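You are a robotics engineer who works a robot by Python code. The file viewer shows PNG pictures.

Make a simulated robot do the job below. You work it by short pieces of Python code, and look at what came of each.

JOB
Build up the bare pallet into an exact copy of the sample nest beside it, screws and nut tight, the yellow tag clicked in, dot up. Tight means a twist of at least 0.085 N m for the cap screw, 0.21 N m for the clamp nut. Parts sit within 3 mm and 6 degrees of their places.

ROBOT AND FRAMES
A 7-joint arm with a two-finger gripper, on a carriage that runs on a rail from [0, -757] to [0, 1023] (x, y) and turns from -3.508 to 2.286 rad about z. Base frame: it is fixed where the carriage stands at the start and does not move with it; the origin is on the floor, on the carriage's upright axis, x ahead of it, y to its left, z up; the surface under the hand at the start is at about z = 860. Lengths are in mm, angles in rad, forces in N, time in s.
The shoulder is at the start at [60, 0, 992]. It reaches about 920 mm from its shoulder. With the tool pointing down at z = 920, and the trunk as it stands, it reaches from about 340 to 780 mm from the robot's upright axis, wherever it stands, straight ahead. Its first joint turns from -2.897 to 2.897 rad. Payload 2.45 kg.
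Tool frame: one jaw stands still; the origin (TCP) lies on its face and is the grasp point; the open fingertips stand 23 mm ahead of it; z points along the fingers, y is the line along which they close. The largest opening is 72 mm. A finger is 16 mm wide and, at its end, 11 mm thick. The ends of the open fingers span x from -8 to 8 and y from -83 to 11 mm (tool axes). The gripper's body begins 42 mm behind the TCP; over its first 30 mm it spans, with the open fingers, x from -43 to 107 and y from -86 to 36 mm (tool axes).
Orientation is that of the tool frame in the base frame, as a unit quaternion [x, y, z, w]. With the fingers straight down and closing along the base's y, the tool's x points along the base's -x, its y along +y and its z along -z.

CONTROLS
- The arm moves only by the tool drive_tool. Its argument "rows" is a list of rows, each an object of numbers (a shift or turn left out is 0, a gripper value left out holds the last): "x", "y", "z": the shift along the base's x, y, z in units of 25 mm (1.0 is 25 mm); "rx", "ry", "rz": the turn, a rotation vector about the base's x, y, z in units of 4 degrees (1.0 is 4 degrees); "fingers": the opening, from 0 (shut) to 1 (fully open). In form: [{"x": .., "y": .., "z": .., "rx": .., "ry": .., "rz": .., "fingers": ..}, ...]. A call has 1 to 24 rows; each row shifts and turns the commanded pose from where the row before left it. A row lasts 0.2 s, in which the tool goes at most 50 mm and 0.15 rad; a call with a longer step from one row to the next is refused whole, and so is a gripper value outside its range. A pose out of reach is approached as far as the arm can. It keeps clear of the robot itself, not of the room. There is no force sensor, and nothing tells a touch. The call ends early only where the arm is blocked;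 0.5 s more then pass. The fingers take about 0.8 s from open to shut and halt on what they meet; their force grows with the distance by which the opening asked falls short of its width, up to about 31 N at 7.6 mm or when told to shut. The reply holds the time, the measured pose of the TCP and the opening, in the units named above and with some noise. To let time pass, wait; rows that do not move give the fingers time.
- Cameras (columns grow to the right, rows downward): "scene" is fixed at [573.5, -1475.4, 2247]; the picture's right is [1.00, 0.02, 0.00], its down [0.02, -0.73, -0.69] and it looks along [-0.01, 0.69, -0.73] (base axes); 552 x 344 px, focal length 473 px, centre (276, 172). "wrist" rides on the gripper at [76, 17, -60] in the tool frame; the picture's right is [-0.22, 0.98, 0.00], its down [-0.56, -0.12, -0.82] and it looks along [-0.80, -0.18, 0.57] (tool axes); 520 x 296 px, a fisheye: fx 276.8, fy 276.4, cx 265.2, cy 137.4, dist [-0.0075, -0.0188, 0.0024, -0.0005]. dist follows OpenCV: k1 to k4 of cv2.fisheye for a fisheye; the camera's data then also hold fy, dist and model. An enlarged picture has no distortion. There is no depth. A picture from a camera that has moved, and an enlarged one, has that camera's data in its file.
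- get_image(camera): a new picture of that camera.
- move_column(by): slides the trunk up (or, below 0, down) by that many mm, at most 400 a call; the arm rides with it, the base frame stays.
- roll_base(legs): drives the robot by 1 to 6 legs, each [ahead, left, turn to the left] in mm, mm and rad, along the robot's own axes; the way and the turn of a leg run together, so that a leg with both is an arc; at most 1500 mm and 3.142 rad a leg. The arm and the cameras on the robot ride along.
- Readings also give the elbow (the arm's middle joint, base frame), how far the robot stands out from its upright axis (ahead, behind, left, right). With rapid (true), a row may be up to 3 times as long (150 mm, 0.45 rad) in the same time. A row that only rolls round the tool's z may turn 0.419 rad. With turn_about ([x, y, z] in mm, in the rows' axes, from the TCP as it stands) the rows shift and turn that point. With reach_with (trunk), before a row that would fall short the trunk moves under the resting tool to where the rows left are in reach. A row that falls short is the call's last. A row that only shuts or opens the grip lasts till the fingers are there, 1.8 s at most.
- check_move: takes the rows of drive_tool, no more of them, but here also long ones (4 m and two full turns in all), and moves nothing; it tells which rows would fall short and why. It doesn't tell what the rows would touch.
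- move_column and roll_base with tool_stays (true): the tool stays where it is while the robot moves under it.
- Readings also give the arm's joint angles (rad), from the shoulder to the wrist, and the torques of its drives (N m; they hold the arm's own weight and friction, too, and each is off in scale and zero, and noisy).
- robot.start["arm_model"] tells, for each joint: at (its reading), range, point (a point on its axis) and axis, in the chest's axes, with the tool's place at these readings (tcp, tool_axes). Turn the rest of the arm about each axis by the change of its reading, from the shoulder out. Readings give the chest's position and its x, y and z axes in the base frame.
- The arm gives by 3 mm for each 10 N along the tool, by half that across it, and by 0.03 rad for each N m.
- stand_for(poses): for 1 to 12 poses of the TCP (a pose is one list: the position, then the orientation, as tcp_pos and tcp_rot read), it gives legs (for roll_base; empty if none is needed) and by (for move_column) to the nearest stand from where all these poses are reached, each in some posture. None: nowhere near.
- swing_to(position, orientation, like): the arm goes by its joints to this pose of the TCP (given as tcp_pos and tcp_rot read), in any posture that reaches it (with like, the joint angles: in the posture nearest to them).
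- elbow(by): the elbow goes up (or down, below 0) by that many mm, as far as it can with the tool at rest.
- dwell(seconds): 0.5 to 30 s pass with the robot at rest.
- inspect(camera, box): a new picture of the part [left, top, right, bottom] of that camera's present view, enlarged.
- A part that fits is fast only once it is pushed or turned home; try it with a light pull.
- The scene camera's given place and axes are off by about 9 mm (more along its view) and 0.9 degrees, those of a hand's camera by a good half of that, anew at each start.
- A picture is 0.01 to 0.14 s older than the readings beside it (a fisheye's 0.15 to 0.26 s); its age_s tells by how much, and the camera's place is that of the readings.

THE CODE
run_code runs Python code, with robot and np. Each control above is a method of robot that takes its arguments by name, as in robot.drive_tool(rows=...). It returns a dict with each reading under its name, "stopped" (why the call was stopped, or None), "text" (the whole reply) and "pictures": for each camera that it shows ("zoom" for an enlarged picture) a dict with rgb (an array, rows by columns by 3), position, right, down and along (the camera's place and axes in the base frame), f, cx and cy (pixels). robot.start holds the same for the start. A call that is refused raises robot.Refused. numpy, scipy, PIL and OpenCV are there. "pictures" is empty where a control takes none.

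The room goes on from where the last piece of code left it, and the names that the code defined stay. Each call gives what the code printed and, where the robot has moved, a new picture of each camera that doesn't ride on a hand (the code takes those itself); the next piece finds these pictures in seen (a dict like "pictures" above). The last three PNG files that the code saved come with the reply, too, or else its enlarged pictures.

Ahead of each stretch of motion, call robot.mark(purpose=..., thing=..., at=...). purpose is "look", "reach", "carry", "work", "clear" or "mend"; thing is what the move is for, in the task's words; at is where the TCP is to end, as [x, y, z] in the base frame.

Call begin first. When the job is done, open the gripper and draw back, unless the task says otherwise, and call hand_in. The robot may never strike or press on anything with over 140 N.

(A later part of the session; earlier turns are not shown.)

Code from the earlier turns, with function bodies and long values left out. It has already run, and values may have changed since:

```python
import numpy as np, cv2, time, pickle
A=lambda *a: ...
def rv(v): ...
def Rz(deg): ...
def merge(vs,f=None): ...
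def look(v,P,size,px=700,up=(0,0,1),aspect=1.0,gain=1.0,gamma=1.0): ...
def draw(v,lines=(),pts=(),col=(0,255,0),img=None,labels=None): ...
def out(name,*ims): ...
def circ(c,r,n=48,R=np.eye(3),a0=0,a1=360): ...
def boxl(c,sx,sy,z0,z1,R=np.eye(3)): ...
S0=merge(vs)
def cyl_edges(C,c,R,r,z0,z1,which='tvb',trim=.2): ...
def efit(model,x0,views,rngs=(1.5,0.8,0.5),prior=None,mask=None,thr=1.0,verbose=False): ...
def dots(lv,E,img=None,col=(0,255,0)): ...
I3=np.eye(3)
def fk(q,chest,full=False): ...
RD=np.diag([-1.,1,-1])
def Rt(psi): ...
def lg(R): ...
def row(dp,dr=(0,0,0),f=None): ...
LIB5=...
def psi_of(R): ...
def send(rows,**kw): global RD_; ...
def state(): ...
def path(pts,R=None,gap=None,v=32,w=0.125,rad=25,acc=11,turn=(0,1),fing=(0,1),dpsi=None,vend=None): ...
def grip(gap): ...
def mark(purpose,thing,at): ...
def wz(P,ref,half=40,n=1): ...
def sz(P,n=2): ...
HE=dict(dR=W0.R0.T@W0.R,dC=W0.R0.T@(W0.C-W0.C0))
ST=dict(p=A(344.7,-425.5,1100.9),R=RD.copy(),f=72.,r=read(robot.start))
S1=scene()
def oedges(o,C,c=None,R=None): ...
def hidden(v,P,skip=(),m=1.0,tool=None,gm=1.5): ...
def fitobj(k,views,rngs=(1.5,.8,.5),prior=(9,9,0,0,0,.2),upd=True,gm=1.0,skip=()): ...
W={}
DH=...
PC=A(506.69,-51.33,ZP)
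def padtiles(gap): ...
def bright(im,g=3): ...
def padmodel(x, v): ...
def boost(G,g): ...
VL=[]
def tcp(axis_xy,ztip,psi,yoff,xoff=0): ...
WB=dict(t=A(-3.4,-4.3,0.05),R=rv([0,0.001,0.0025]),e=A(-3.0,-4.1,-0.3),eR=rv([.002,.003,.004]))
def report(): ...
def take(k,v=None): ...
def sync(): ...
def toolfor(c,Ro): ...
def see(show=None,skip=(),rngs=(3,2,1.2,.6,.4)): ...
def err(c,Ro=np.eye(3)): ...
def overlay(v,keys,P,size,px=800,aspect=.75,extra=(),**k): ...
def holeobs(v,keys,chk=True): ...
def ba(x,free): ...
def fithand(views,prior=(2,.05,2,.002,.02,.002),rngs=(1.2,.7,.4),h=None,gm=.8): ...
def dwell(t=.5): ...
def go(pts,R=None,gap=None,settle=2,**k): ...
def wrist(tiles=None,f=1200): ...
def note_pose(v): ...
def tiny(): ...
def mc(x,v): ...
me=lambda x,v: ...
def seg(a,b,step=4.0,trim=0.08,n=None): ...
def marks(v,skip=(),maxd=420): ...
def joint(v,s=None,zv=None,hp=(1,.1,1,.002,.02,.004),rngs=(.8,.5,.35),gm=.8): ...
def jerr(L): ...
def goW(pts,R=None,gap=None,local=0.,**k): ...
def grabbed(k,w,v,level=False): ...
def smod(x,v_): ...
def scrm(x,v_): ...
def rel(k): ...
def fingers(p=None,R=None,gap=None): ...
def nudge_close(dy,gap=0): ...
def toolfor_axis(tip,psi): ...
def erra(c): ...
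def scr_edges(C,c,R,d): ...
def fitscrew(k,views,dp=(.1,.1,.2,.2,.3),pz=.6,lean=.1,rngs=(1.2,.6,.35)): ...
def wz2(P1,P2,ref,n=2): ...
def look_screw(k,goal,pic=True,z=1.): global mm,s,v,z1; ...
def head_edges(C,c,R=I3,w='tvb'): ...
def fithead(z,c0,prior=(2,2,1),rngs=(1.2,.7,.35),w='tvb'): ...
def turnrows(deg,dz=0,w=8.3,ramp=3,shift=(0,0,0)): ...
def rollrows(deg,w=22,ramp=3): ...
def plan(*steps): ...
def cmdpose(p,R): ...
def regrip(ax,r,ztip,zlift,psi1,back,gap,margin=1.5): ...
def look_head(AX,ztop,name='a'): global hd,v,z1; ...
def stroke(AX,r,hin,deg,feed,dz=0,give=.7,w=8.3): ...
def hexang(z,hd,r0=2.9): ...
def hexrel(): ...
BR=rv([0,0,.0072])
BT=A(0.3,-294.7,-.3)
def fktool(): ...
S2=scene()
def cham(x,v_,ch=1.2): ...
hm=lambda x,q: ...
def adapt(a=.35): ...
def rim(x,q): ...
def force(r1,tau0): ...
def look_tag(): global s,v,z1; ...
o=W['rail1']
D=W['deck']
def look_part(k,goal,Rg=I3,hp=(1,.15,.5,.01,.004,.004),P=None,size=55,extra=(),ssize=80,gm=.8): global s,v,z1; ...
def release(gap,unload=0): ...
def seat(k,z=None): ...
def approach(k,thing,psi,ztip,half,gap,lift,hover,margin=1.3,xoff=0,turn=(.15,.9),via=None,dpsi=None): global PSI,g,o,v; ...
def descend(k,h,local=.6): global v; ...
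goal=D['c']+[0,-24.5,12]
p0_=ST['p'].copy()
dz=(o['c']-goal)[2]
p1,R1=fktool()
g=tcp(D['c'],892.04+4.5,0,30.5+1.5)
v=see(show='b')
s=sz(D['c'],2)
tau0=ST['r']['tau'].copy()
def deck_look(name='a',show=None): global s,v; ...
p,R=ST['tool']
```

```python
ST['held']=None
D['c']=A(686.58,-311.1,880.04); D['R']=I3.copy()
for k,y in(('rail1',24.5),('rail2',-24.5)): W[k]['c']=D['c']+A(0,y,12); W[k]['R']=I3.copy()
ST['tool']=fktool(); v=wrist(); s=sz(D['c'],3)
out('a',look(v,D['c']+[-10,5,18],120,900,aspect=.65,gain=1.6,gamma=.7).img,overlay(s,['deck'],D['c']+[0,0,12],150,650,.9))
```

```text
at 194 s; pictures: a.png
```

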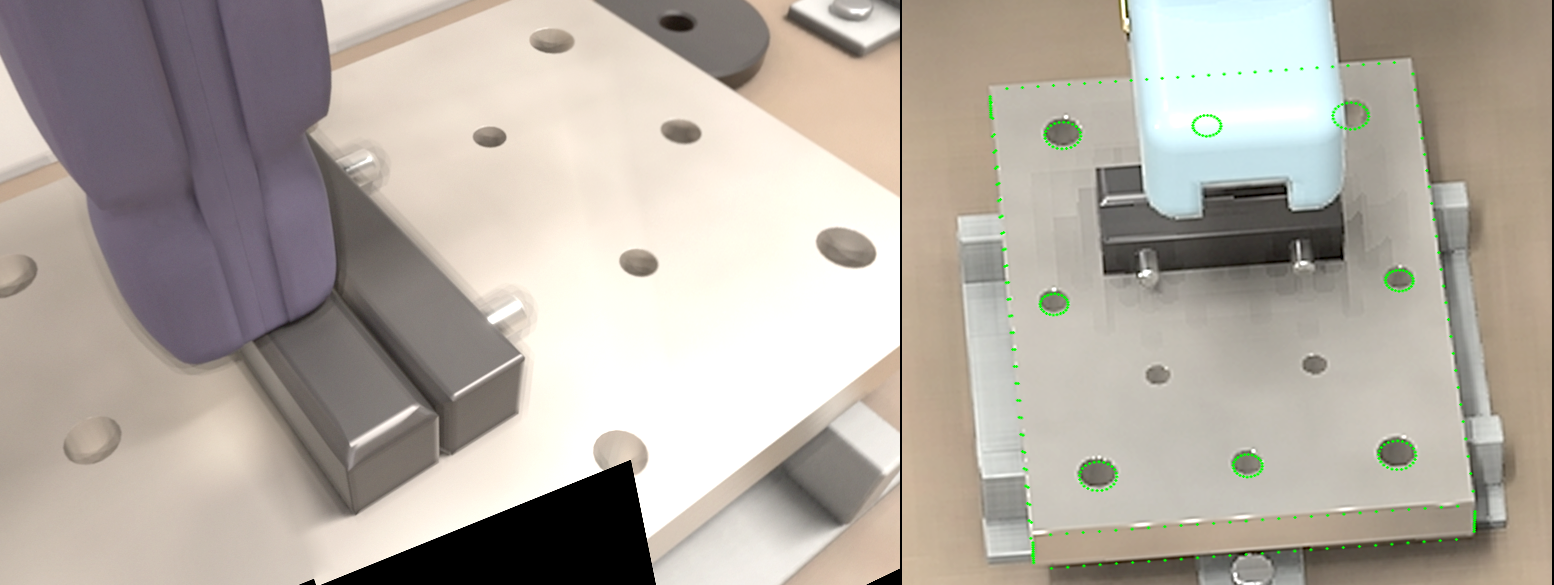

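```python
fitobj('deck',[s],prior=(2,2,0,0,0,.05))
W['rail1']['c']=D['c']+D['R']@A(0,24.5,12)
RX=lambda deg: rv([np.radians(deg),0,0])
r2=W['rail2']; r2['c']=D['c']+A(0,6.3,18); r2['R']=RX(-90)
p1,R1=fktool()
g=tcp(D['c']+[0,9,0],893.3,-90,28+2)
mark('mend','black rail',g)
goW([p1+[0,0,4],p1+[0,0,16],[g[0],g[1],p1[2]+16],g+[0,0,16]],Rt(-90),gap=64,fing=(.2,1),rad=6,turn=(.2,.95),v=14,acc=5)
v=see(skip=('rail2',),show='b'); adapt(); s=sz(D['c'],3)
def boxall(C,c,R,sx,sy,z0,z1):
    """visible edges of a box in any pose"""
    E=[]; lo=A(-sx/2,-sy/2,z0); hi=A(sx/2,sy/2,z1); Cl=(C-c)@R
    for a in range(3):
        b,d=(a+1)%3,(a+2)%3
        for i in(0,1):
            for j in(0,1):
                if (Cl[b]>hi[b] if i else Cl[b]<lo[b]) or (Cl[d]>hi[d] if j else Cl[d]<lo[d]):
                    p=lo.copy(); p[b]=(lo,hi)[i][b]; p[d]=(lo,hi)[j][d]; q=p.copy(); q[a]=hi[a]; E.append((p,q))
    return E
def edges_of(E,c,R): return [seg(c+R@p,c+R@q) for p,q in E]
def rail_edges(C,c,R,ref):
    E=[e for e in boxall(C,ref[0],ref[1],55.9,11.95,0,10) if not(e[0][2]>9 and e[1][2]>9)]
    return edges_of(E,c,R)+[e for x in(-18,18) for e in cyl_edges(C,c+R@A(x,0,0),R,2.4,-6.5,-.5,'v',.1)]
out('a',overlay(v,['rail1'],r2['c'],90,600,.75,extra=rail_edges(v.C,r2['c'],r2['R'],(r2['c'],r2['R']))),overlay(s,['deck'],D['c']+[0,0,30],200,600,.75,extra=rail_edges(s.C,r2['c'],r2['R'],(r2['c'],r2['R']))))
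SGa=merge([sz(ST['tool'][0]+[0,0,z_],2) for z_ in(40,170)]); SGa.R=S0.R; SGa.C=S0.C; SGa.tool=ST['tool']
```

```text
n [296] of [378] med 0.26
  fit deck moved [-0.01  0.98  0.  ] [ 0.    0.   -0.08] -> [ 686.57 -310.12  880.04] yaw -0.08
18 rows; t 197.8 cmd [ 720.76 -297.1   930.31] psi -89.85 | read-cmd [-0.96 -1.4   2.79] [ 0.003  0.    -0.007] gap 63.9 q [-0.17  0.95 -0.41  1.06 -0.04  1.41  0.96] tau [  1.71 -28.68  -3.3   -7.76  -0.1    0.17   0.  ]
  n [570] of [619] med 1.04
  located; shift [ 0.45  0.9  -0.35] [ 0.001 -0.001 -0.002]
  tool [ 716.75 -301.56  932.85] psi -90.09 tilt [ 0.006 -0.006] | -cmd [-4.01 -4.46  2.54] [ 0.006 -0.    -0.004] | -fk [ 0.39  0.98 -0.43] [ 0.001 -0.001 -0.002]
  e [-4.13 -4.18  2.19] [ 0.002  0.004 -0.003] t [-3.8  -5.29 -0.07]
at 198 s; pictures: scene, b.png, a.png
```

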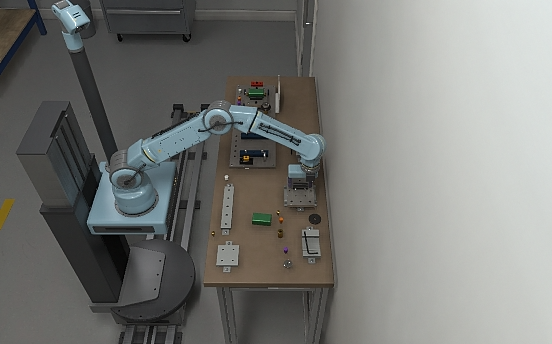

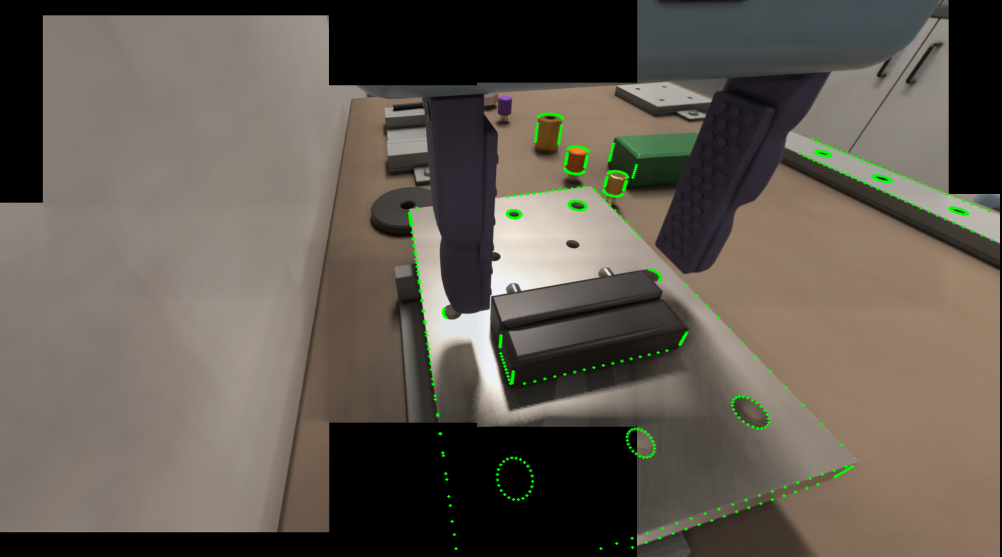

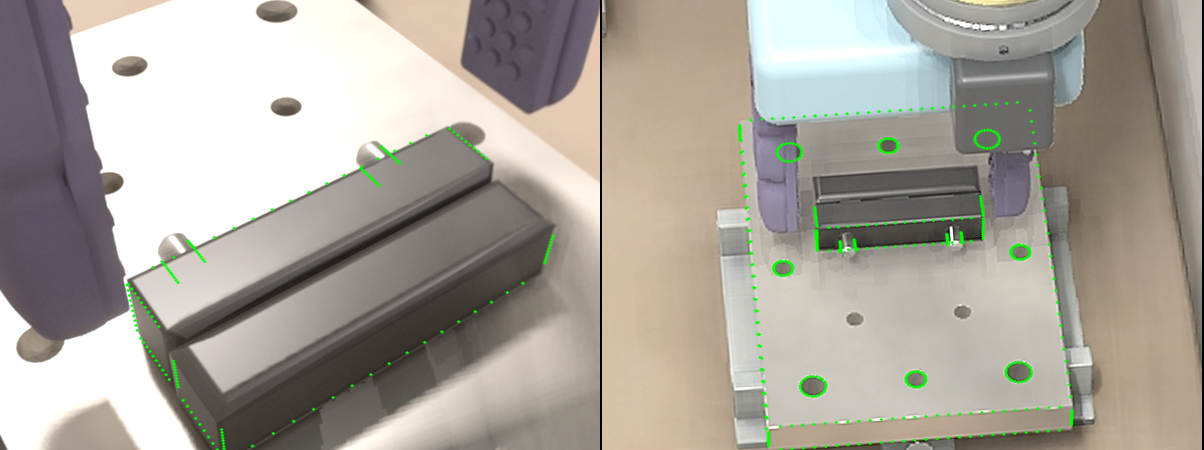

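```python
def gl(lo,hi,R=I3,c=(0,0,0)):
    lo=A(lo);hi=A(hi); return [l@R.T+A(c) for l in boxl([(lo[0]+hi[0])/2,(lo[1]+hi[1])/2,0],hi[0]-lo[0],hi[1]-lo[1],lo[2],hi[2])]
def body():
    return gl([-20,-86,-68],[20,28,-42])+gl([-43,-16,-72],[-20,16,-42])+[circ([0,0,z_],36) for z_ in(-72,-80)]+gl([-13,-13,-26],[13,13,0],HE['RT'],HE['CT'])
ims=[]
for vw,(p,R) in((S1,(VL[1]['p'],VL[1]['R'])),(S2,(fk(A([-0.124,0.407,-0.059,1.944,-0.211,0.927,-0.195]),A(0,0,992))[0]@BR.T+BT+A(-3.8,-5.3,0),Rt(.4))),(SGa,SGa.tool)):
    c=p+R@A(25,-15,-70); lv=look(vw,c,210,540,aspect=1.05,gain=1.2)
    ims.append(draw(lv,[l@R.T+p for l in body()]))
out('a',*ims)
```

```text
at 198 s; pictures: a.png
```

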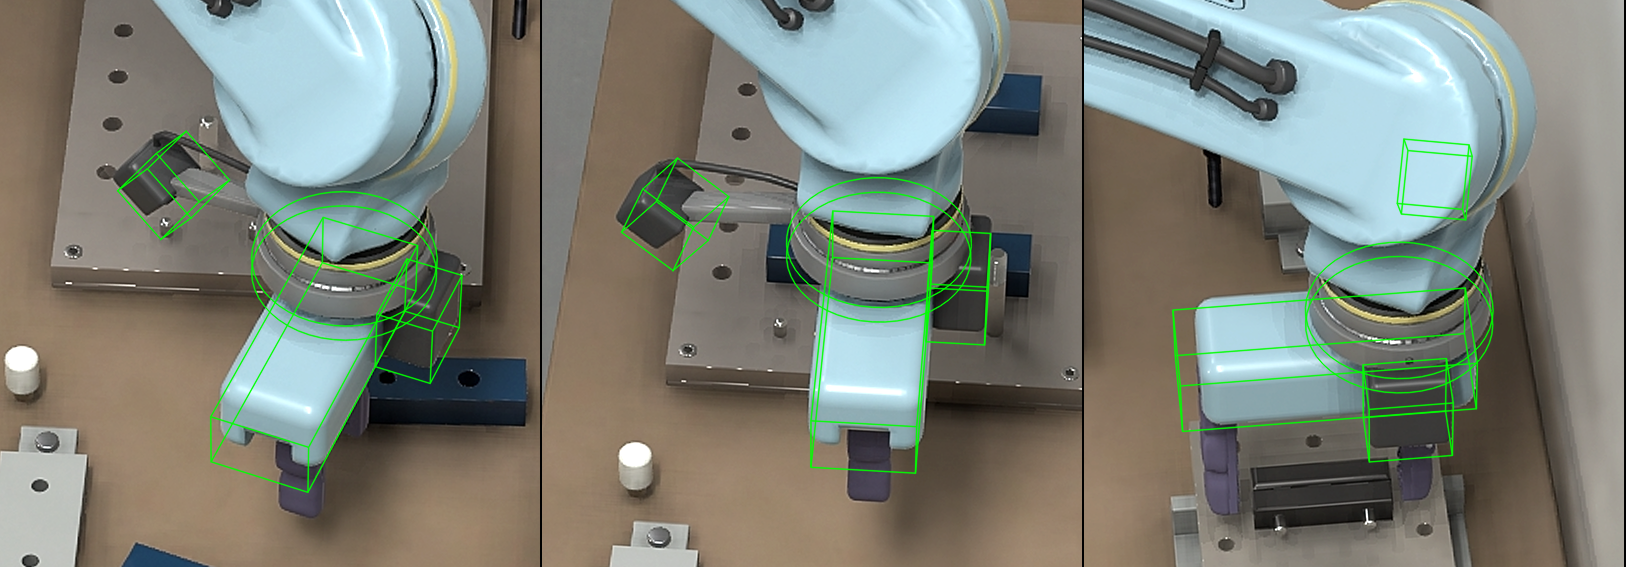

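```python
g=tcp(D['c']+[0,8.3,0],894.0,-90,28+1.5)
goW([g+[0,0,11],g],Rt(-90),local=.6,v=8,acc=4,rad=2)
v=see(skip=('rail2',),rngs=(1.5,.8,.4)); p,R=ST['tool']
assert p[1]<-300.6 and 892.6<p[2]-23<897
nudge_close(p[0]-(r2['c'][0]+28)-.3); print(ST['r']['gap']); assert 53<ST['r']['gap']<57
p0_=ST['p'].copy()
go([p0_+[0,-1,2],p0_+[0,-15,2],p0_+[0,-16,-.5]],v=8,acc=4,rad=2,settle=1)
grip(63)
v=see(skip=('rail2',),rngs=(1.5,.8,.4)); s=sz(D['c'],3)
r2['c']=r2['c']+[0,-16,0]
def fitrail(views,prior,rngs=(2.5,1.5,.8,.4)):
    c0,R0=r2['c'].copy(),r2['R'].copy()
    x=efit(lambda x,q:rail_edges(q.C,c0+x[:3],rv(x[3:])@R0,(c0,R0))[:-4],np.zeros(6),views,rngs,prior=prior,mask=lambda w,P,uv:~hidden(w,P,skip=('rail2','deck'),gm=.5),verbose=True,thr=.7)
    r2['c']=c0+x[:3]; r2['R']=rv(x[3:])@R0; print('  rail2',r2['c'].round(2),np.degrees(x[3:]).round(2))
fitrail([v,s],(3,3,0,0,0,.05))
out('a',overlay(v,['rail1'],r2['c'],90,500,.75,extra=rail_edges(v.C,r2['c'],r2['R'],(r2['c'],r2['R']))),overlay(s,['deck'],D['c']+[0,0,20],140,500,.75,extra=rail_edges(s.C,r2['c'],r2['R'],(r2['c'],r2['R']))))
```

```text
4 rows; t 199.1 cmd [ 720.12 -297.47  914.6 ] psi -89.78 | read-cmd [-0.42 -0.93  2.6 ] [ 0.007 -0.002 -0.005] gap 63.9 q [-0.17  0.97 -0.41  1.08 -0.02  1.37  0.97] tau [  1.07 -28.56  -3.2   -6.94   0.     0.14   0.07]
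  n [460] of [532] med 1.1
  located; shift [0.14 0.41 0.11] [-0.001 -0.002  0.   ]
  tool [ 716.34 -301.7   916.1 ] psi -90.03 tilt [ 0.005 -0.006] | -cmd [-3.79 -4.23  1.5 ] [ 0.009 -0.004 -0.004] | -fk [0.25 0.36 0.13] [-0.001 -0.002  0.   ]
t 200.6 cmd [ 718.66 -297.47  914.59] psi -89.78 | read-cmd [-1.66 -1.73  3.01] [ 0.006  0.003 -0.001] gap 54.5 q [-0.18  0.96 -0.41  1.08 -0.02  1.37  0.97] tau [  1.25 -29.29  -2.93  -6.82   0.1    0.18   0.1 ]
54.5
5 rows; t 201.9 cmd [ 718.66 -313.47  914.09] psi -89.78 | read-cmd [-1.56 -0.83  2.21] [ 0.007  0.001 -0.004] gap 54.5 q [-0.15  0.96 -0.41  1.08 -0.02  1.37  0.95] tau [  1.19 -27.43  -2.99  -6.4    0.02   0.15   0.05]
t 202.5 cmd [ 718.66 -313.47  914.09] psi -89.78 | read-cmd [-1.06 -0.63  1.51] [ 0.007  0.001 -0.004] gap 62.8 q [-0.15  0.96 -0.41  1.09 -0.02  1.37  0.95] tau [  0.53 -28.74  -3.69  -7.77  -0.04   0.28   0.04]
  n [445] of [469] med 1.05
  located; shift [ 0.19  0.35 -0.25] [-0.    -0.001 -0.001]
  tool [ 713.92 -317.92  915.56] psi -89.88 tilt [ 0.003 -0.001] | -cmd [-4.74 -4.45  1.47] [ 0.008  0.001 -0.002] | -fk [ 0.2   0.36 -0.26] [-0.    -0.001 -0.001]
  n [26, 62] of [56, 82] med 0.79
  rail2 [ 685.61 -319.41  898.04] [ 0.    0.   -0.41]
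at 203 s; pictures: scene, a.png
```

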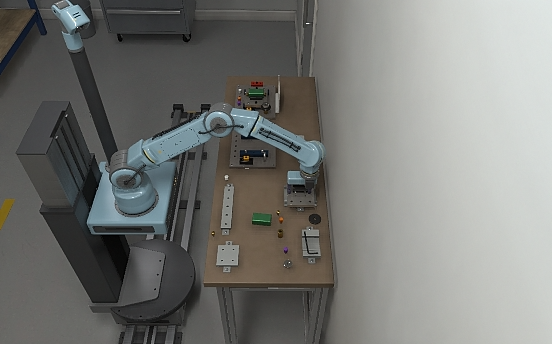

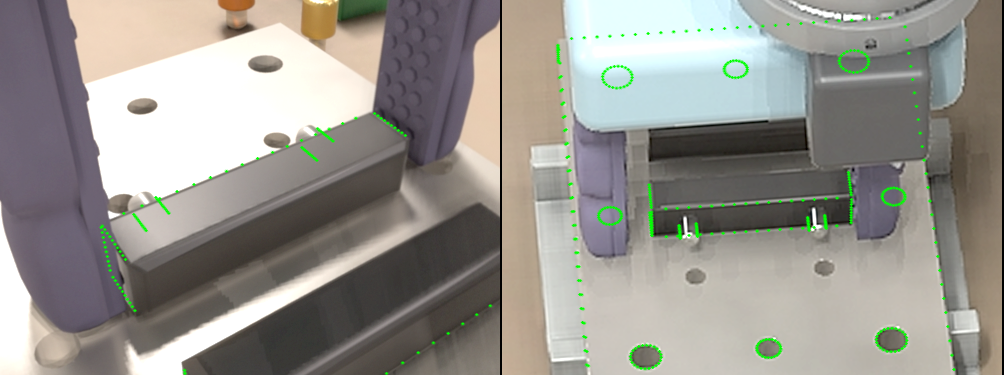

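```python
src=LIB5[LIB5.index('def path'):LIB5.index('def go(')]
src=src.replace('vend=None)','pt=(0,0,0))').replace("P=[ST['p']]+","pt=A(pt); P=[ST['p']+ST['R']@pt]+").replace("    rows=[]\n","    rows=[]; ps=ps-np.array([r_@pt for r_ in Rs])\n")
open('lib.py','a').write('\n'+src); exec(src)
TIP=A(0,0,23)
def chk(rows):
    t=robot.check_move(rows=rows[:24])['text']; print('check:',t); return 'every row' in t
ytop=r2['c'][1]+12
Rp=Rz(-.4)@RX(-45)@Rt(-90); tip=A(r2['c'][0]+28+2.0,ytop-1.2-5.66,892.04+1.2+5.66)
p1,R1=ST['tool']; t1=p1+R1@TIP
WB['e']=A(-4.2,-4.3,1.9)
rows=path([t1+[2,1.5,4]-WB['e'],tip+[0,0,3]-WB['e']],WB['eR'].T@Rp,pt=TIP,w=.1,rad=3,turn=(.1,1))
rowsP=plan(lambda:rows,lambda:path([ST['p']+[0,0,25]]),lambda:[row([0,-3,0],[np.radians(15),0,0])]*6)
print(len(rows),len(rowsP)); assert chk(rowsP)
send(rows+[row([0,0,0])]*2); state()
v=see(skip=('rail2',),show='b'); s=sz(D['c'],3); p,R=ST['tool']; print('tip - goal',(p+R@TIP-tip).round(2),np.degrees(lg(R@Rp.T)).round(2))
lv=look(s,D['c']+[0,0,25],110,600,aspect=.75,gain=1.4,gamma=.7); out('a',draw(lv,fingers(),img=dots(lv,oedges(D,s.C))))
```

```text
11 20
check: every row is in reach
t 205.2 cmd [ 719.82 -293.67  916.23] psi -90.43 | read-cmd [-1.32  0.27  2.07] [ 0.006 -0.001 -0.003] gap 62.8 q [-0.51  1.16 -0.81  1.03 -0.46  1.41  1.28] tau [  1.14 -29.8   -6.83  -5.7   -0.65  -0.28  -0.07]
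  n [362] of [375] med 1.04
  located; shift [0.33 1.83 0.29] [-0.001 -0.002  0.002]
  tool [ 715.61 -296.26  917.63] psi -90.37 tilt [-0.782  0.001] | -cmd [-4.21 -2.58  1.4 ] [0.006 0.001 0.   ] | -fk [0.48 1.8  0.33] [-0.001 -0.002  0.002]
tip - goal [-0.01  1.81  2.41] [ 0.21 -0.17  0.2 ]
at 205 s; pictures: scene, b.png, a.png
```

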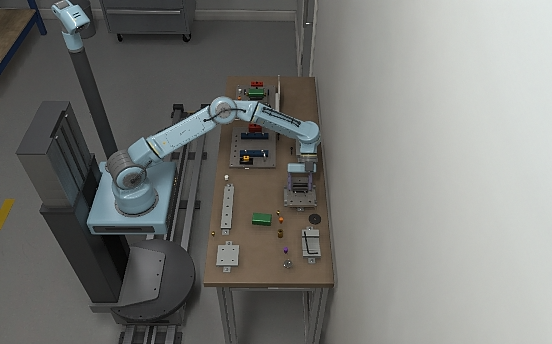

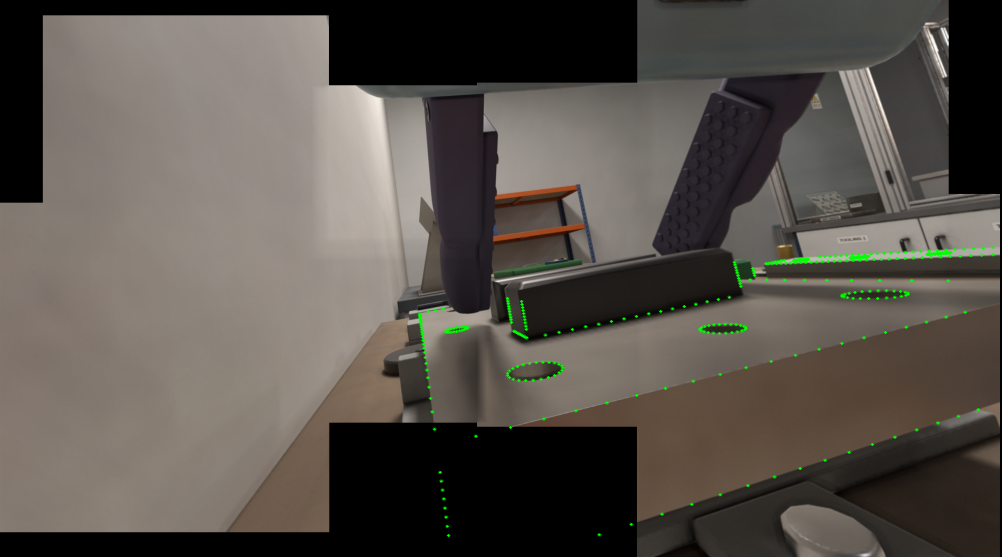

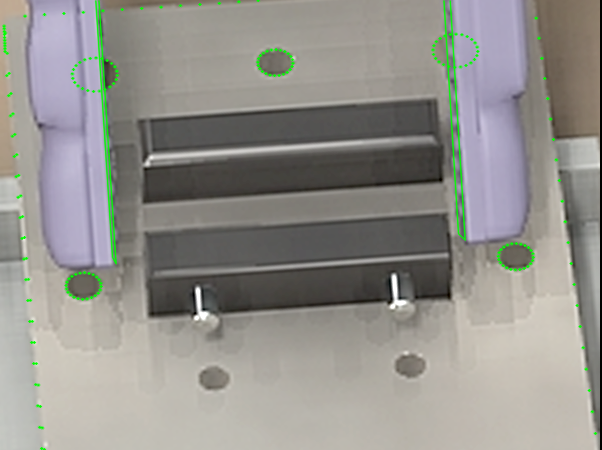

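```python
go([ST['p']+[-1.0,-2.0,-2.6]],acc=2)
v=see(skip=('rail2',),rngs=(1.5,.8,.4)); p,R=ST['tool']; d=p+R@TIP-tip; print('tip - goal',d.round(2)); assert abs(d[1])<1.3 and -1.2<d[2]<1.5
grip(0)
v=see(skip=('rail2',),rngs=(1.5,.8,.4)); s=sz(D['c'],3); fitrail([s],(3,1,0,0,0,.05))
lv=look(s,D['c']+[0,0,25],110,600,aspect=.75,gain=1.4,gamma=.7); out('a',draw(lv,fingers(),img=dots(lv,rail_edges(s.C,r2['c'],r2['R'],(r2['c'],r2['R'])))))
```

```text
3 rows; t 206.3 cmd [ 718.82 -295.67  913.63] psi -90.43 | read-cmd [-0.52  1.57  1.97] [ 0.006 -0.001 -0.003] gap 62.8 q [-0.52  1.16 -0.81  1.04 -0.45  1.4   1.29] tau [  1.08 -28.82  -6.99  -5.56  -0.84  -0.16  -0.08]
  n [357] of [371] med 1.06
  located; shift [ 0.23 -0.18 -0.69] [-0.001  0.    -0.002]
  tool [ 714.76 -298.31  915.79] psi -90.42 tilt [-0.781  0.001] | -cmd [-4.05 -2.63  2.16] [ 0.007  0.    -0.   ] | -fk [ 0.09 -0.14 -0.61] [-0.001  0.    -0.002]
tip - goal [-0.86 -0.22  0.55]
t 207.5 cmd [ 718.82 -295.67  913.63] psi -90.43 | read-cmd [0.08 0.07 2.07] [ 0.004  0.001 -0.003] gap 54.8 q [-0.51  1.16 -0.81  1.04 -0.46  1.4   1.29] tau [  1.27 -28.87  -6.22  -5.1   -0.63  -0.12  -0.08]
  n [338] of [372] med 1.18
  located; shift [ 0.11 -0.43 -0.69] [-0.003 -0.002 -0.002]
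  tool [ 714.64 -300.08  916.18] psi -90.47 tilt [-0.785  0.001] | -cmd [-4.18 -4.41  2.55] [ 0.003 -0.001 -0.   ] | -fk [-0.08 -0.36 -0.46] [-0.003 -0.002 -0.002]
  n [57] of [82] med 0.69
  rail2 [ 687.21 -319.28  898.04] [ 0.    0.   -0.51]
at 208 s; pictures: scene, a.png
```

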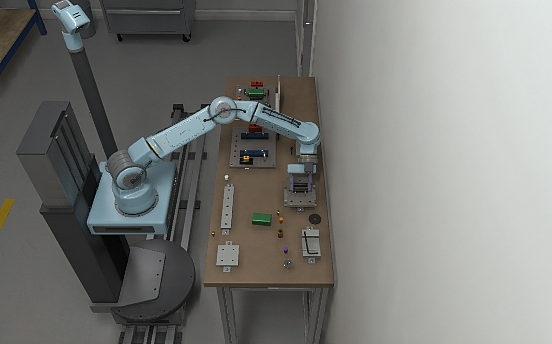

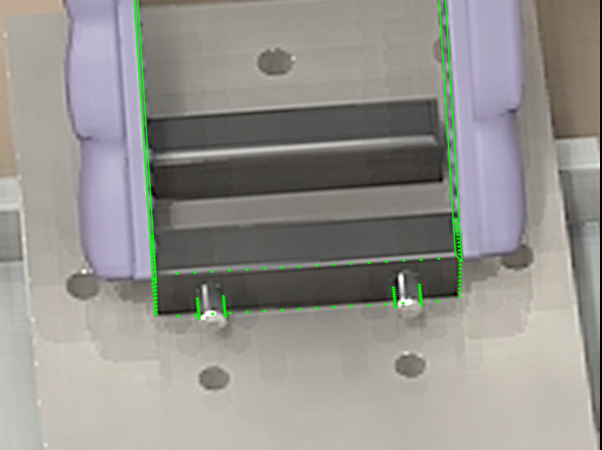

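```python
take('rail2'); ST['hand'][0][1]=-27.45
goal=D['c']+D['R']@A(0,-24.5,12); Rg=D['R'].copy()
p,R=toolfor(goal+[0,0,11],Rg); pt=ST['hand'][0].copy(); c1=r2['c'].copy()
mark('mend','black rail',toolfor(goal+[0,0,3],Rg)[0])
rows=path([c1+[0,0,26]-WB['e'],goal+[0,0,30]-WB['e'],goal+[0,0,11]-WB['e']],WB['eR'].T@R,pt=pt,w=.125,rad=8,turn=(.12,.8),acc=4,dpsi=0)
print(len(rows)); assert chk(rows)
send(rows+[row([0,0,0])]*3); state()
r2['edges']=False
v=see(show='b'); s=sz(D['c'],3); err(goal,Rg)
z1=wz2(r2['c']+[18,0,0],r2['c']+[-8,0,0],v,1)
r2['edges']=True
out('a',overlay(v,['rail2','deck'],r2['c'],90,700,.7),overlay(s,['rail2','deck'],r2['c'],110,600,.8))
```

```text
in hand [ -0.92 -27.42  26.41] [ 0.624 -0.604 -1.481]
19
check: every row is in reach
t 212.0 cmd [ 717.84 -348.38  920.91] psi -89.25 | read-cmd [ 0.66 -0.82  2.49] [ 0.    -0.    -0.004] gap 54.8 q [ 0.25  1.06 -0.06  0.96  0.28  1.73  0.51] tau [  0.26 -30.84   0.19  -7.54   0.82   0.77   0.24]
  n [232] of [365] med 1.19
  located; shift [ 0.01 -0.16  0.34] [-0.    -0.002 -0.004]
  tool [ 715.4  -352.76  923.13] psi -89.41 tilt [ 0.787 -0.014] | -cmd [-2.44 -4.38  2.22] [ 0.003 -0.001 -0.004] | -fk [ 0.2  -0.09  0.29] [-0.    -0.002 -0.004]
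  part - goal [ 1.85  0.08 11.35] rot deg [ 0.06 -0.26 -0.03]
at 212 s; pictures: scene, b.png, a.png
```

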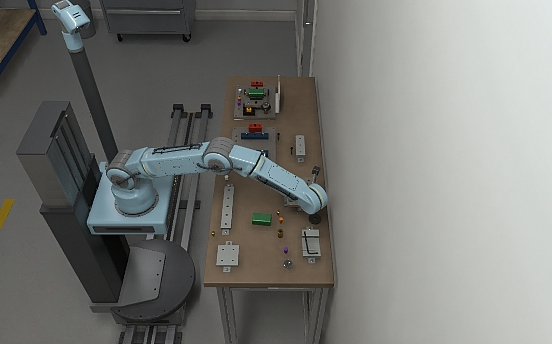

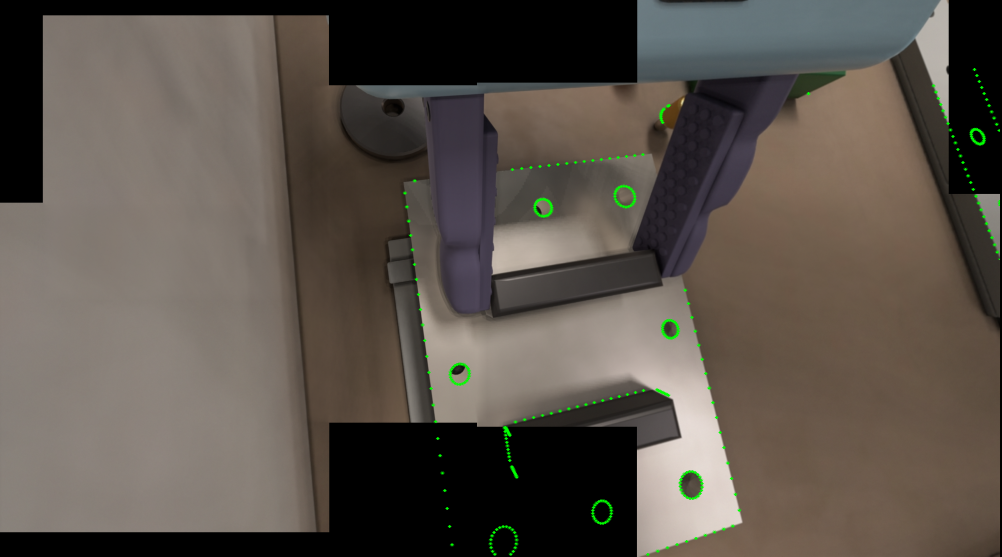

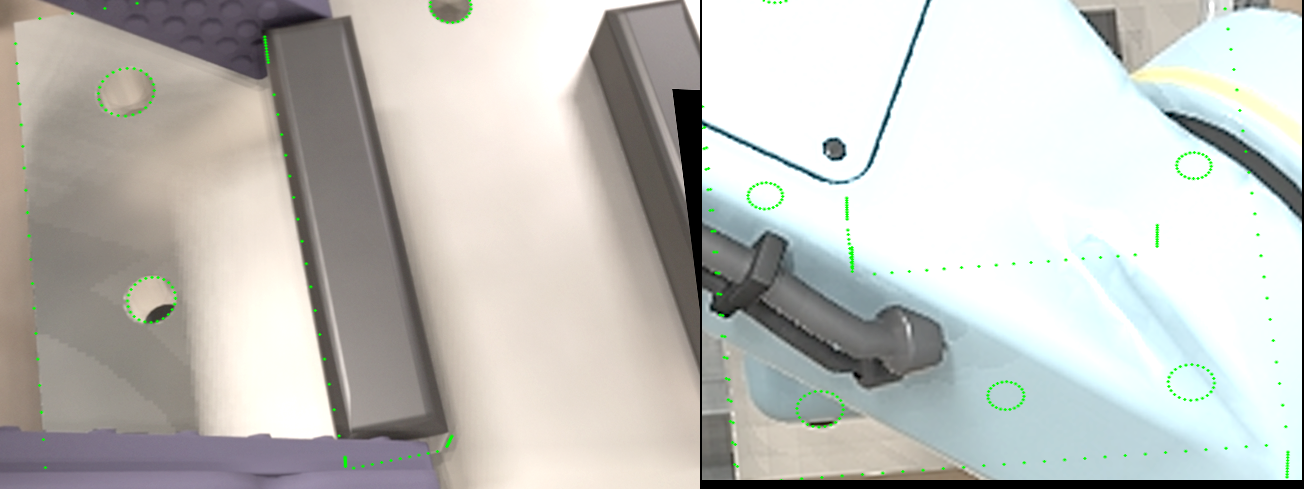

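```python
def rout(C,c,R):
    f=lambda a,b:seg(c+R@A(a),c+R@A(b))
    return [f([-26,-5.95,.15],[0,-5.95,.15]),f([0,-5.95,.15],[22,-5.95,.15]),f([-26,5.95,10],[0,5.95,10]),f([0,5.95,10],[24,5.95,10])]
def fit_r2(z):
    c0,R0=r2['c'].copy(),r2['R'].copy()
    x=efit(lambda x,q:rout(q.C,c0+x[:3],rv(x[3:])@R0),np.zeros(6),[z],(1.5,.8,.4),prior=[0,2,0,0,0,.02],verbose=True)
    r2['c']=c0+x[:3]; r2['R']=rv(x[3:])@R0; print(x.round(3)); take('rail2'); err(goal,Rg)
z1=wz2(r2['c']+[14,0,5],r2['c']+[-14,0,5],v,1); fit_r2(z1)
c,R=r2['c'],r2['R']; ex=[seg(c+R@A(-27.95,-5,10),c+R@A(-27.95,5,10)),seg(c+R@A(-26,-4,12),c+R@A(-26,4,12))]
out('a',overlay(z1,[],r2['c']+[0,0,6],66,900,.45,extra=rout(z1.C,c,R)+ex,gain=1.2,gamma=1,up=(0,-1,0)))
```

```text
n [40] of [40] med 0.32
[ 0.    -0.409  0.     0.     0.    -0.003]
  in hand [ -1.21 -27.45  26.12] [ 0.623 -0.605 -1.479]
  part - goal [ 1.85 -0.33 11.35] rot deg [ 0.06 -0.26 -0.18]
at 212 s; pictures: a.png
```

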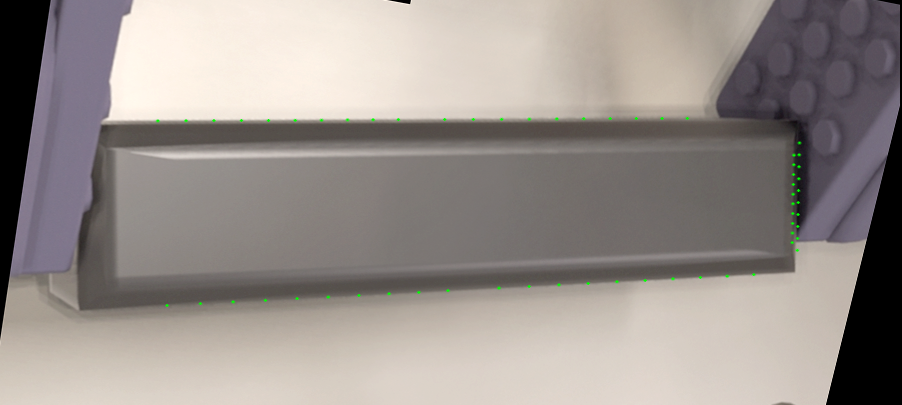

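```python
go([ST['p']+[-1.6,.3,-2.0]],rv([0,.004,.003])@ST['R'],acc=2,settle=3,pt=(0,0,0),dpsi=0)
r2['edges']=False
v=see(rngs=(1.5,.8,.4)); z1=wz2(r2['c']+[14,0,5],r2['c']+[-14,0,5],v,1); fit_r2(z1); tiny()
```

```text
3 rows; t 213.3 cmd [ 716.24 -348.08  918.91] psi -89.31 | read-cmd [-0.14 -0.72  1.59] [0.001 0.002 0.003] gap 54.8 q [ 0.26  1.06 -0.06  0.96  0.27  1.74  0.51] tau [  1.08 -30.36  -0.1   -6.69   0.79   0.75   0.17]
  n [240] of [374] med 1.28
  located; shift [ 0.1   0.84 -0.44] [ 0.    -0.001 -0.002]
  tool [ 713.38 -352.65  920.93] psi -89.34 tilt [ 0.786 -0.002] | -cmd [-2.86 -4.57  2.03] [0.002 0.003 0.002] | -fk [ 0.16  0.88 -0.46] [ 0.    -0.001 -0.002]
  n [40] of [40] med 0.4
[ 0.    -0.01   0.     0.     0.    -0.001]
  in hand [ -1.22 -27.45  26.11] [ 0.623 -0.605 -1.478]
  part - goal [-0.49 -0.49  9.36] rot deg [0.01 0.19 0.29]
at 213 s; pictures: scene, a.png
```

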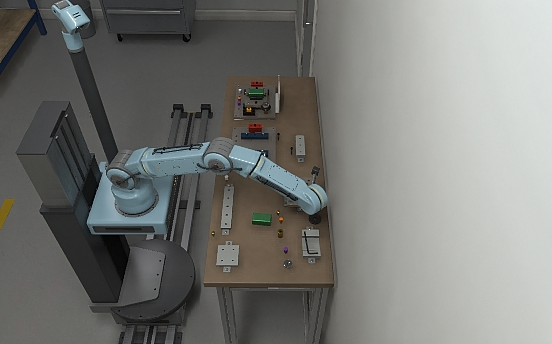

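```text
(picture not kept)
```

```python
tau0=ST['r']['tau'].copy(); p0_=ST['p'].copy()
go([p0_+[.35,.45,-.6],p0_+[.35,.45,-6.0]],v=2,acc=1.5,rad=.3)
v=see(rngs=(1.5,.8,.4)); z1=wz2(r2['c']+[14,0,5],r2['c']+[-14,0,5],v,1); fit_r2(z1); print(force(ST['r'],tau0))
out('a',overlay(z1,[],r2['c']+[0,0,6],66,600,.45,extra=rout(z1.C,r2['c'],r2['R']),gain=1.2,gamma=1,up=(0,-1,0)))
```

```text
5 rows; t 215.6 cmd [ 716.59 -347.63  912.91] psi -89.31 | read-cmd [-1.09  0.83  2.29] [0.001 0.005 0.004] gap 54.8 q [ 0.25  1.06 -0.06  0.97  0.28  1.72  0.51] tau [ -0.16 -29.19  -0.07  -7.2    1.01   0.87   0.25]
  n [198] of [333] med 1.21
  located; shift [ 0.5  -1.24 -0.66] [ 0.002 -0.003 -0.001]
  tool [ 713.65 -351.91  915.14] psi -89.25 tilt [ 0.788 -0.002] | -cmd [-2.94 -4.28  2.23] [0.004 0.002 0.003] | -fk [ 0.74 -1.05 -0.73] [ 0.002 -0.003 -0.001]
  n [40] of [40] med 0.31
[ 0.    -0.005  0.     0.     0.    -0.   ]
  in hand [ -1.22 -27.45  26.11] [ 0.623 -0.605 -1.478]
  part - goal [-0.22  0.25  3.57] rot deg [0.1  0.15 0.33]
[ 3.855  1.256 -2.036]
at 216 s; pictures: scene, a.png
```

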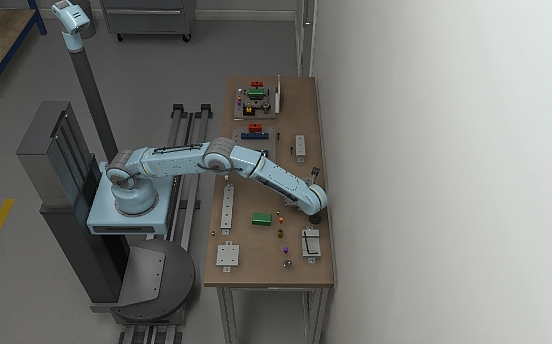

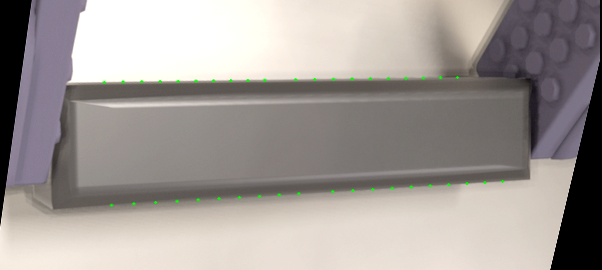

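```python
mark('clear','black rail',ST['tool'][0]+[1.5,0,25])
release(62); r2['c']=goal.copy(); r2['R']=Rg.copy(); r2['edges']=True
o=W['pin1']; PSI=-20; g=tcp(o['c'],873,PSI,6+1.3); p1,R1=fktool(); t1=p1+R1@TIP
mark('reach','brass pin',g)
gt=g-[0,0,23]
rows=path([q-WB['e'] for q in(t1+[1.5,0,2],t1+[1.5,0,28],A(gt[0],gt[1],915),gt+[0,0,14])],WB['eR'].T@Rt(PSI),gap=19,fing=(.3,1),pt=TIP,rad=14,turn=(.1,.9),acc=5,dpsi=70)
print(len(rows)); assert chk(rows)
send(rows+[row([0,0,0])]*2); state()
s=sz(D['c'],3); ST['tool']=fktool(); fitobj('deck',[s],prior=(2,2,0,0,0,.05)); fitobj('rail2',[s],prior=(1,.2,3,0,.05,.01),upd=False); fitobj('rail1',[s],prior=(1,.2,3,0,.05,.01),upd=False)
v=see(show='b'); rel('pin1'); adapt()
z1=wz(o['c']+[0,0,12],v,n=2)
out('a',overlay(z1,['pin1'],o['c']+[0,0,12],36,400,1),overlay(s,['deck','rail1','rail2'],D['c']+[0,0,15],130,540,.75))
```

```text
t 216.8 cmd [ 716.59 -347.63  912.91] psi -89.31 | read-cmd [-0.69  1.03  1.79] [0.001 0.005 0.004] gap 62.1 q [ 0.25  1.06 -0.06  0.97  0.28  1.72  0.51] tau [  1.04 -29.53  -0.88  -7.58   0.52   0.97   0.17]
22
check: every row is in reach
t 221.7 cmd [ 610.01 -389.76  908.1 ] psi -19.82 | read-cmd [-1.61  0.66  3.1 ] [0.001 0.008 0.   ] gap 18.9 q [ 0.15  0.7  -0.04  1.6  -0.23  0.99 -0.11] tau [  1.   -24.72  -1.3   -6.65  -0.15   0.11  -0.01]
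  n [236] of [378] med 0.16
  fit deck moved [-0.5   1.52  0.  ] [0.   0.   0.34] -> [ 686.07 -308.6   880.04] yaw 0.26
  n [26] of [56] med 0.09
  fit rail2 moved [-0.85  0.02  2.31] [ 0.   -0.2  -0.06] -> [ 685.68 -334.6   894.35] yaw -0.08
  n [23] of [56] med 0.13
  fit rail1 moved [-0.41  0.01  2.19] [ 0.   -0.04 -0.04] -> [ 686.19 -285.61  894.23] yaw 0.00
  n [414] of [443] med 0.86
  located; shift [-0.07 -0.5   0.24] [ 0.001  0.001 -0.   ]
  tool [ 605.53 -393.04  909.82] psi -19.61 tilt [0.003 0.006] | -cmd [-4.48 -3.29  1.72] [0.005 0.009 0.004] | -fk [-0.14 -0.44  0.12] [ 0.001  0.001 -0.   ]
  pin1 in tool [-0.96 -8.24 49.8 ]
  e [-4.3  -3.94  1.84] [ 0.003  0.005 -0.001] t [-3.85 -5.44 -0.03]
at 222 s; pictures: scene, b.png, a.png
```

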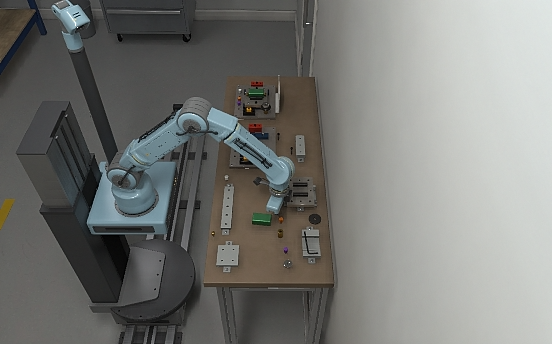

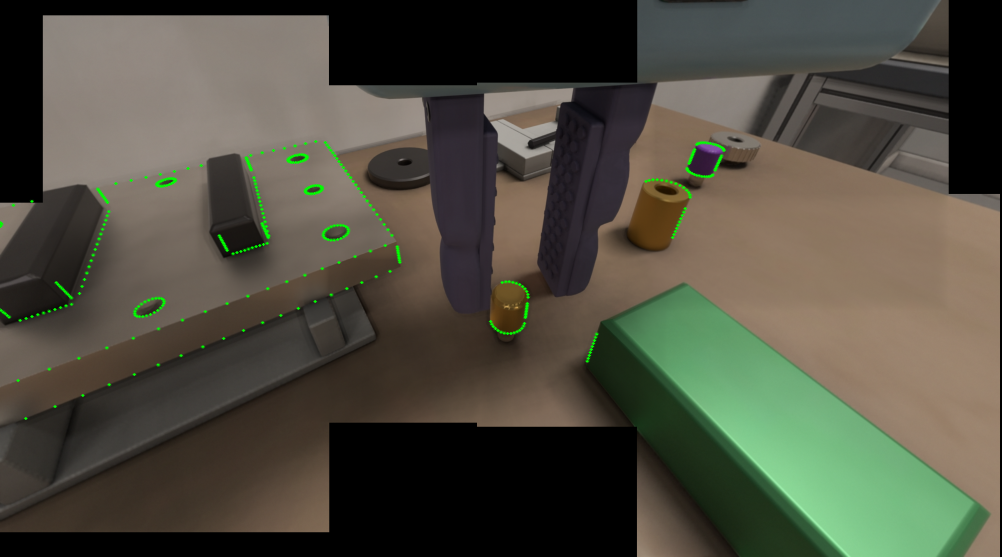

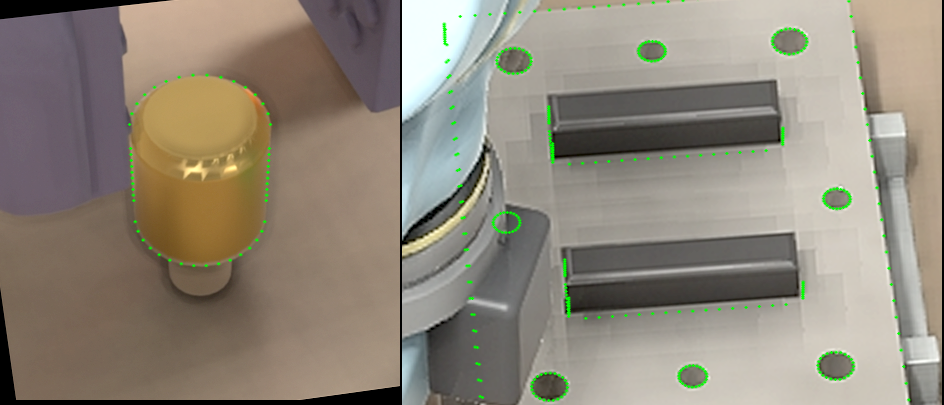

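```python
def on_deck():
    for k,y in(('rail1',24.5),('rail2',-24.5)): W[k]['c']=D['c']+D['R']@A(0,y,12); W[k]['R']=D['R'].copy()
on_deck()
def pick_round(k,r,h,local=.5):
    global v
    c=descend(k,h,local); m=-c[1]-r; assert -.4<m<3.5 and abs(c[0])<4
    nudge_close(m-.1); assert 2*r-2.5<ST['r']['gap']<2*r+1
    v=see(rngs=(1.5,.8,.4),skip=(k,)); o=W[k]; p,R=ST['tool']; c=(o['c']-p)@R; print('  stood at',c.round(2))
    ST['held']=k; ST['hand']=(A(c[0],-ST['r']['gap']/2,c[2]),rv([0,lg(R.T@Rt(psi_of(R)))[1],0])@RD); sync()
def look_round(k,goal,zc,size=36,hp=(1,.3,.4,.03,.01,0),extra=(),gm=.3,use_scene=True):
    global v,s,z1
    o=W[k]; v=see(rngs=(2,1.2,.6,.4)); s=sz(o['c'],3); z1=wz2(o['c']+[0,0,zc+5],o['c']+[0,0,zc-7],v,1)
    z1=joint(v,s if use_scene else None,z1,hp=hp,rngs=(1.2,.8,.5,.35),gm=gm); erra(goal)
    out('a',overlay(s,[k,*extra],o['c']+[0,0,zc],size*1.4,400,1),overlay(z1,[k,*extra],o['c']+[0,0,zc-2],size,400,1,gain=1.3,gamma=1))
pick_round('pin1',6,10)
o['cyls']=[(0,0,5.95,10.1,22,'tvb'),(0,0,2.75,1.2,6,'v')]
goal=D['c']+D['R']@A(40,0,12)
p,R=toolfor_axis(goal+[0,0,2.2],0); p1=ST['tool'][0]
mark('carry','brass pin',toolfor_axis(goal-[0,0,10],0)[0])
goW([p1+[0,0,58],[p[0],p[1],p1[2]+58],p],R,rad=22,turn=(.1,.85),acc=6,settle=3)
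look_round('pin1',goal,12,extra=('deck',)); adapt()
```

```text
5 rows; t 223.2 cmd [ 610.28 -390.49  894.22] psi -20.09 | read-cmd [-1.38  0.69  2.68] [ 0.004  0.003 -0.003] gap 18.9 q [ 0.15  0.71 -0.04  1.62 -0.21  0.94 -0.09] tau [  1.55 -24.08  -0.93  -6.12   0.    -0.05  -0.01]
  n [407] of [408] med 1.02
  located; shift [ 0.    0.05 -0.29] [0.001 0.    0.001]
  tool [ 605.4  -394.57  896.26] psi -20.16 tilt [ 0.003 -0.004] | -cmd [-4.88 -4.08  2.04] [ 0.007  0.003 -0.001] | -fk [ 0.02  0.13 -0.34] [0.001 0.    0.001]
  pin1 in tool [-0.21 -6.84 36.24]
t 224.6 cmd [ 610.02 -391.18  894.22] psi -20.09 | read-cmd [-3.02 -0.52  1.78] [ 0.004  0.003 -0.003] gap 10.4 q [ 0.16  0.71 -0.04  1.62 -0.21  0.94 -0.1 ] tau [  1.34 -24.75  -0.01  -6.56  -0.1    0.09   0.05]
  n [389] of [391] med 1.01
  located; shift [ 0.53 -0.2   0.21] [ 0.    -0.003 -0.002]
  tool [ 604.7  -395.46  895.94] psi -20.22 tilt [ 0.002 -0.005] | -cmd [-5.33 -4.28  1.72] [ 0.006  0.002 -0.002] | -fk [ 0.62 -0.31  0.39] [ 0.    -0.003 -0.002]
  stood at [-0.53 -5.76 35.92]
12 rows; t 227.7 cmd [ 729.69 -299.27  928.32] psi 0.04 | read-cmd [-1.79  0.07  3.58] [ 0.001  0.006 -0.003] gap 10.4 q [ 0.02  0.95  0.03  1.   -0.43  1.4  -0.39] tau [  0.76 -28.94  -0.1   -8.02  -0.1   -0.05   0.06]
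  n [192] of [207] med 1.27
  located; shift [ 0.02 -0.07 -0.2 ] [ 0.001  0.004 -0.002]
  tool [ 724.4  -303.4   931.65] psi 0.01 tilt [ 0.    -0.003] | -cmd [-5.29 -4.12  3.33] [ 0.003  0.007 -0.001] | -fk [-0.24 -0.19 -0.48] [ 0.001  0.004 -0.002]
  n [190, 24, 0] of [207, 72, 72] med 1.08
  tool [ 724.41 -303.34  931.62] psi -0.00 tilt [-0.001 -0.003] | -cmd [-5.27 -4.07  3.3 ] [ 0.003  0.007 -0.001] | -fk [-0.22 -0.13 -0.51] [-0.     0.004 -0.002]
  in hand [-0.35 -5.59 35.86] [0.028 0.007 0.   ]
  foot - goal [-1.21 -0.53  3.72] lean deg [0.23 1.66]
  e [-4.64 -3.99  2.35] [ 0.003  0.006 -0.001] t [-3.93 -5.49 -0.21]
at 228 s; pictures: scene, a.png
```

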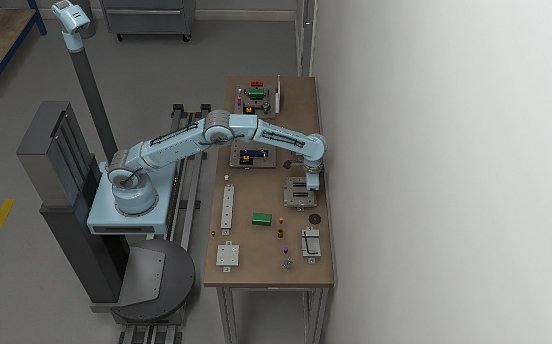

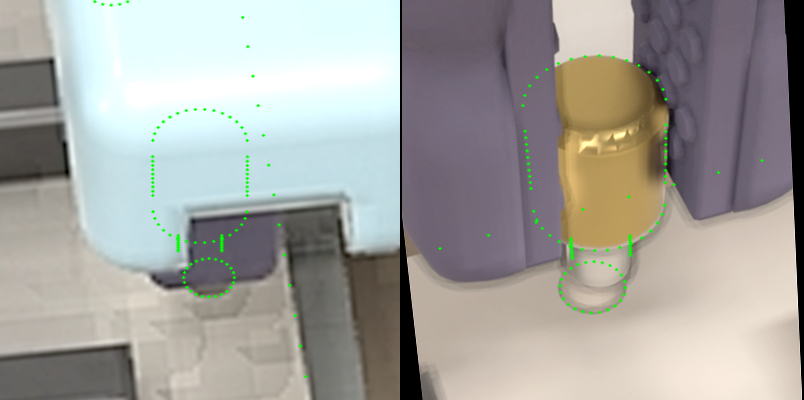

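```python
def insert_round(k,goal,depth,zc,first=3.2,press=1.0,gain=.85,**kw):
    o=W[k]; d=goal-o['c']; tau0=ST['r']['tau'].copy(); p0_=ST['p'].copy(); dxy=A(d[0]*gain,d[1]*gain,0)
    go([p0_+dxy+[0,0,min(d[2]+1.0,0)],p0_+dxy+[0,0,d[2]-first]],v=2.2,acc=1.5,rad=.3)
    look_round(k,goal,zc,**kw); print('  force',force(ST['r'],tau0).round(1))
    dz=(o['c']-goal)[2]
    if dz>-1.8: print('NOT IN'); return False
    go([ST['p']+[0,0,-depth-dz-press]],v=4,acc=2)
    look_round(k,goal,zc,**kw); print('  force',force(ST['r'],tau0).round(1)); return True
o['cyls']=[(0,0,5.95,10.1,22,'tvb')]
insert_round('pin1',goal,10,12,extra=('deck',),use_scene=False,hp=(.5,.2,.5,.005,.005,0))
```

```text
5 rows; t 229.2 cmd [ 730.72 -298.82  921.4 ] psi 0.04 | read-cmd [-0.72 -0.58  4.4 ] [ 0.001  0.008 -0.003] gap 10.4 q [ 0.02  0.96  0.03  1.   -0.42  1.4  -0.39] tau [  1.26 -29.03  -0.52  -7.64  -0.17  -0.31   0.1 ]
  n [190] of [199] med 1.25
  located; shift [-0.48  0.47 -0.06] [-0.001  0.003  0.   ]
  tool [ 726.04 -302.83  923.86] psi 0.06 tilt [-0.001 -0.001] | -cmd [-4.68 -4.    2.46] [0.003 0.009 0.   ] | -fk [-0.63  0.44 -0.24] [-0.001  0.003  0.   ]
  n [191, 15] of [201, 52] med 1.15
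  tool [ 726.04 -302.8   923.85] psi 0.05 tilt [-0.001 -0.001] | -cmd [-4.68 -3.98  2.45] [0.002 0.009 0.   ] | -fk [-0.63  0.47 -0.24] [-0.001  0.003  0.   ]
  in hand [-0.33 -5.56 35.81] [0.028 0.006 0.   ]
  foot - goal [ 0.34  0.02 -3.99] lean deg [0.31 1.68]
  force [-0.8 -0.8  0.1]
4 rows; t 230.5 cmd [ 730.72 -298.82  914.39] psi 0.04 | read-cmd [-0.82 -0.28  4.01] [ 0.001  0.002 -0.003] gap 10.4 q [ 0.02  0.97  0.03  1.   -0.42  1.38 -0.38] tau [  1.63 -27.97  -1.24  -6.37  -0.11   0.12   0.06]
  n [207] of [215] med 1.23
  located; shift [-0.78  0.35  0.36] [-0.001  0.001 -0.004]
  tool [ 725.74 -302.7   917.92] psi -0.14 tilt [-0.001 -0.004] | -cmd [-4.97 -3.88  3.53] [ 0.002  0.005 -0.003] | -fk [-0.93  0.01  0.3 ] [-0.001  0.001 -0.004]
  n [216, 15] of [224, 52] med 1.14
  tool [ 725.75 -302.7   917.91] psi -0.14 tilt [-0.001 -0.004] | -cmd [-4.97 -3.87  3.52] [ 0.002  0.005 -0.003] | -fk [-0.92  0.01  0.29] [-0.001  0.001 -0.004]
  in hand [-0.27 -5.59 35.79] [0.028 0.006 0.   ]
  foot - goal [ 0.09  0.09 -9.91] lean deg [0.13 1.69]
  force [-4.1 -1.6 -1.1]
at 231 s; pictures: scene, a.png
```

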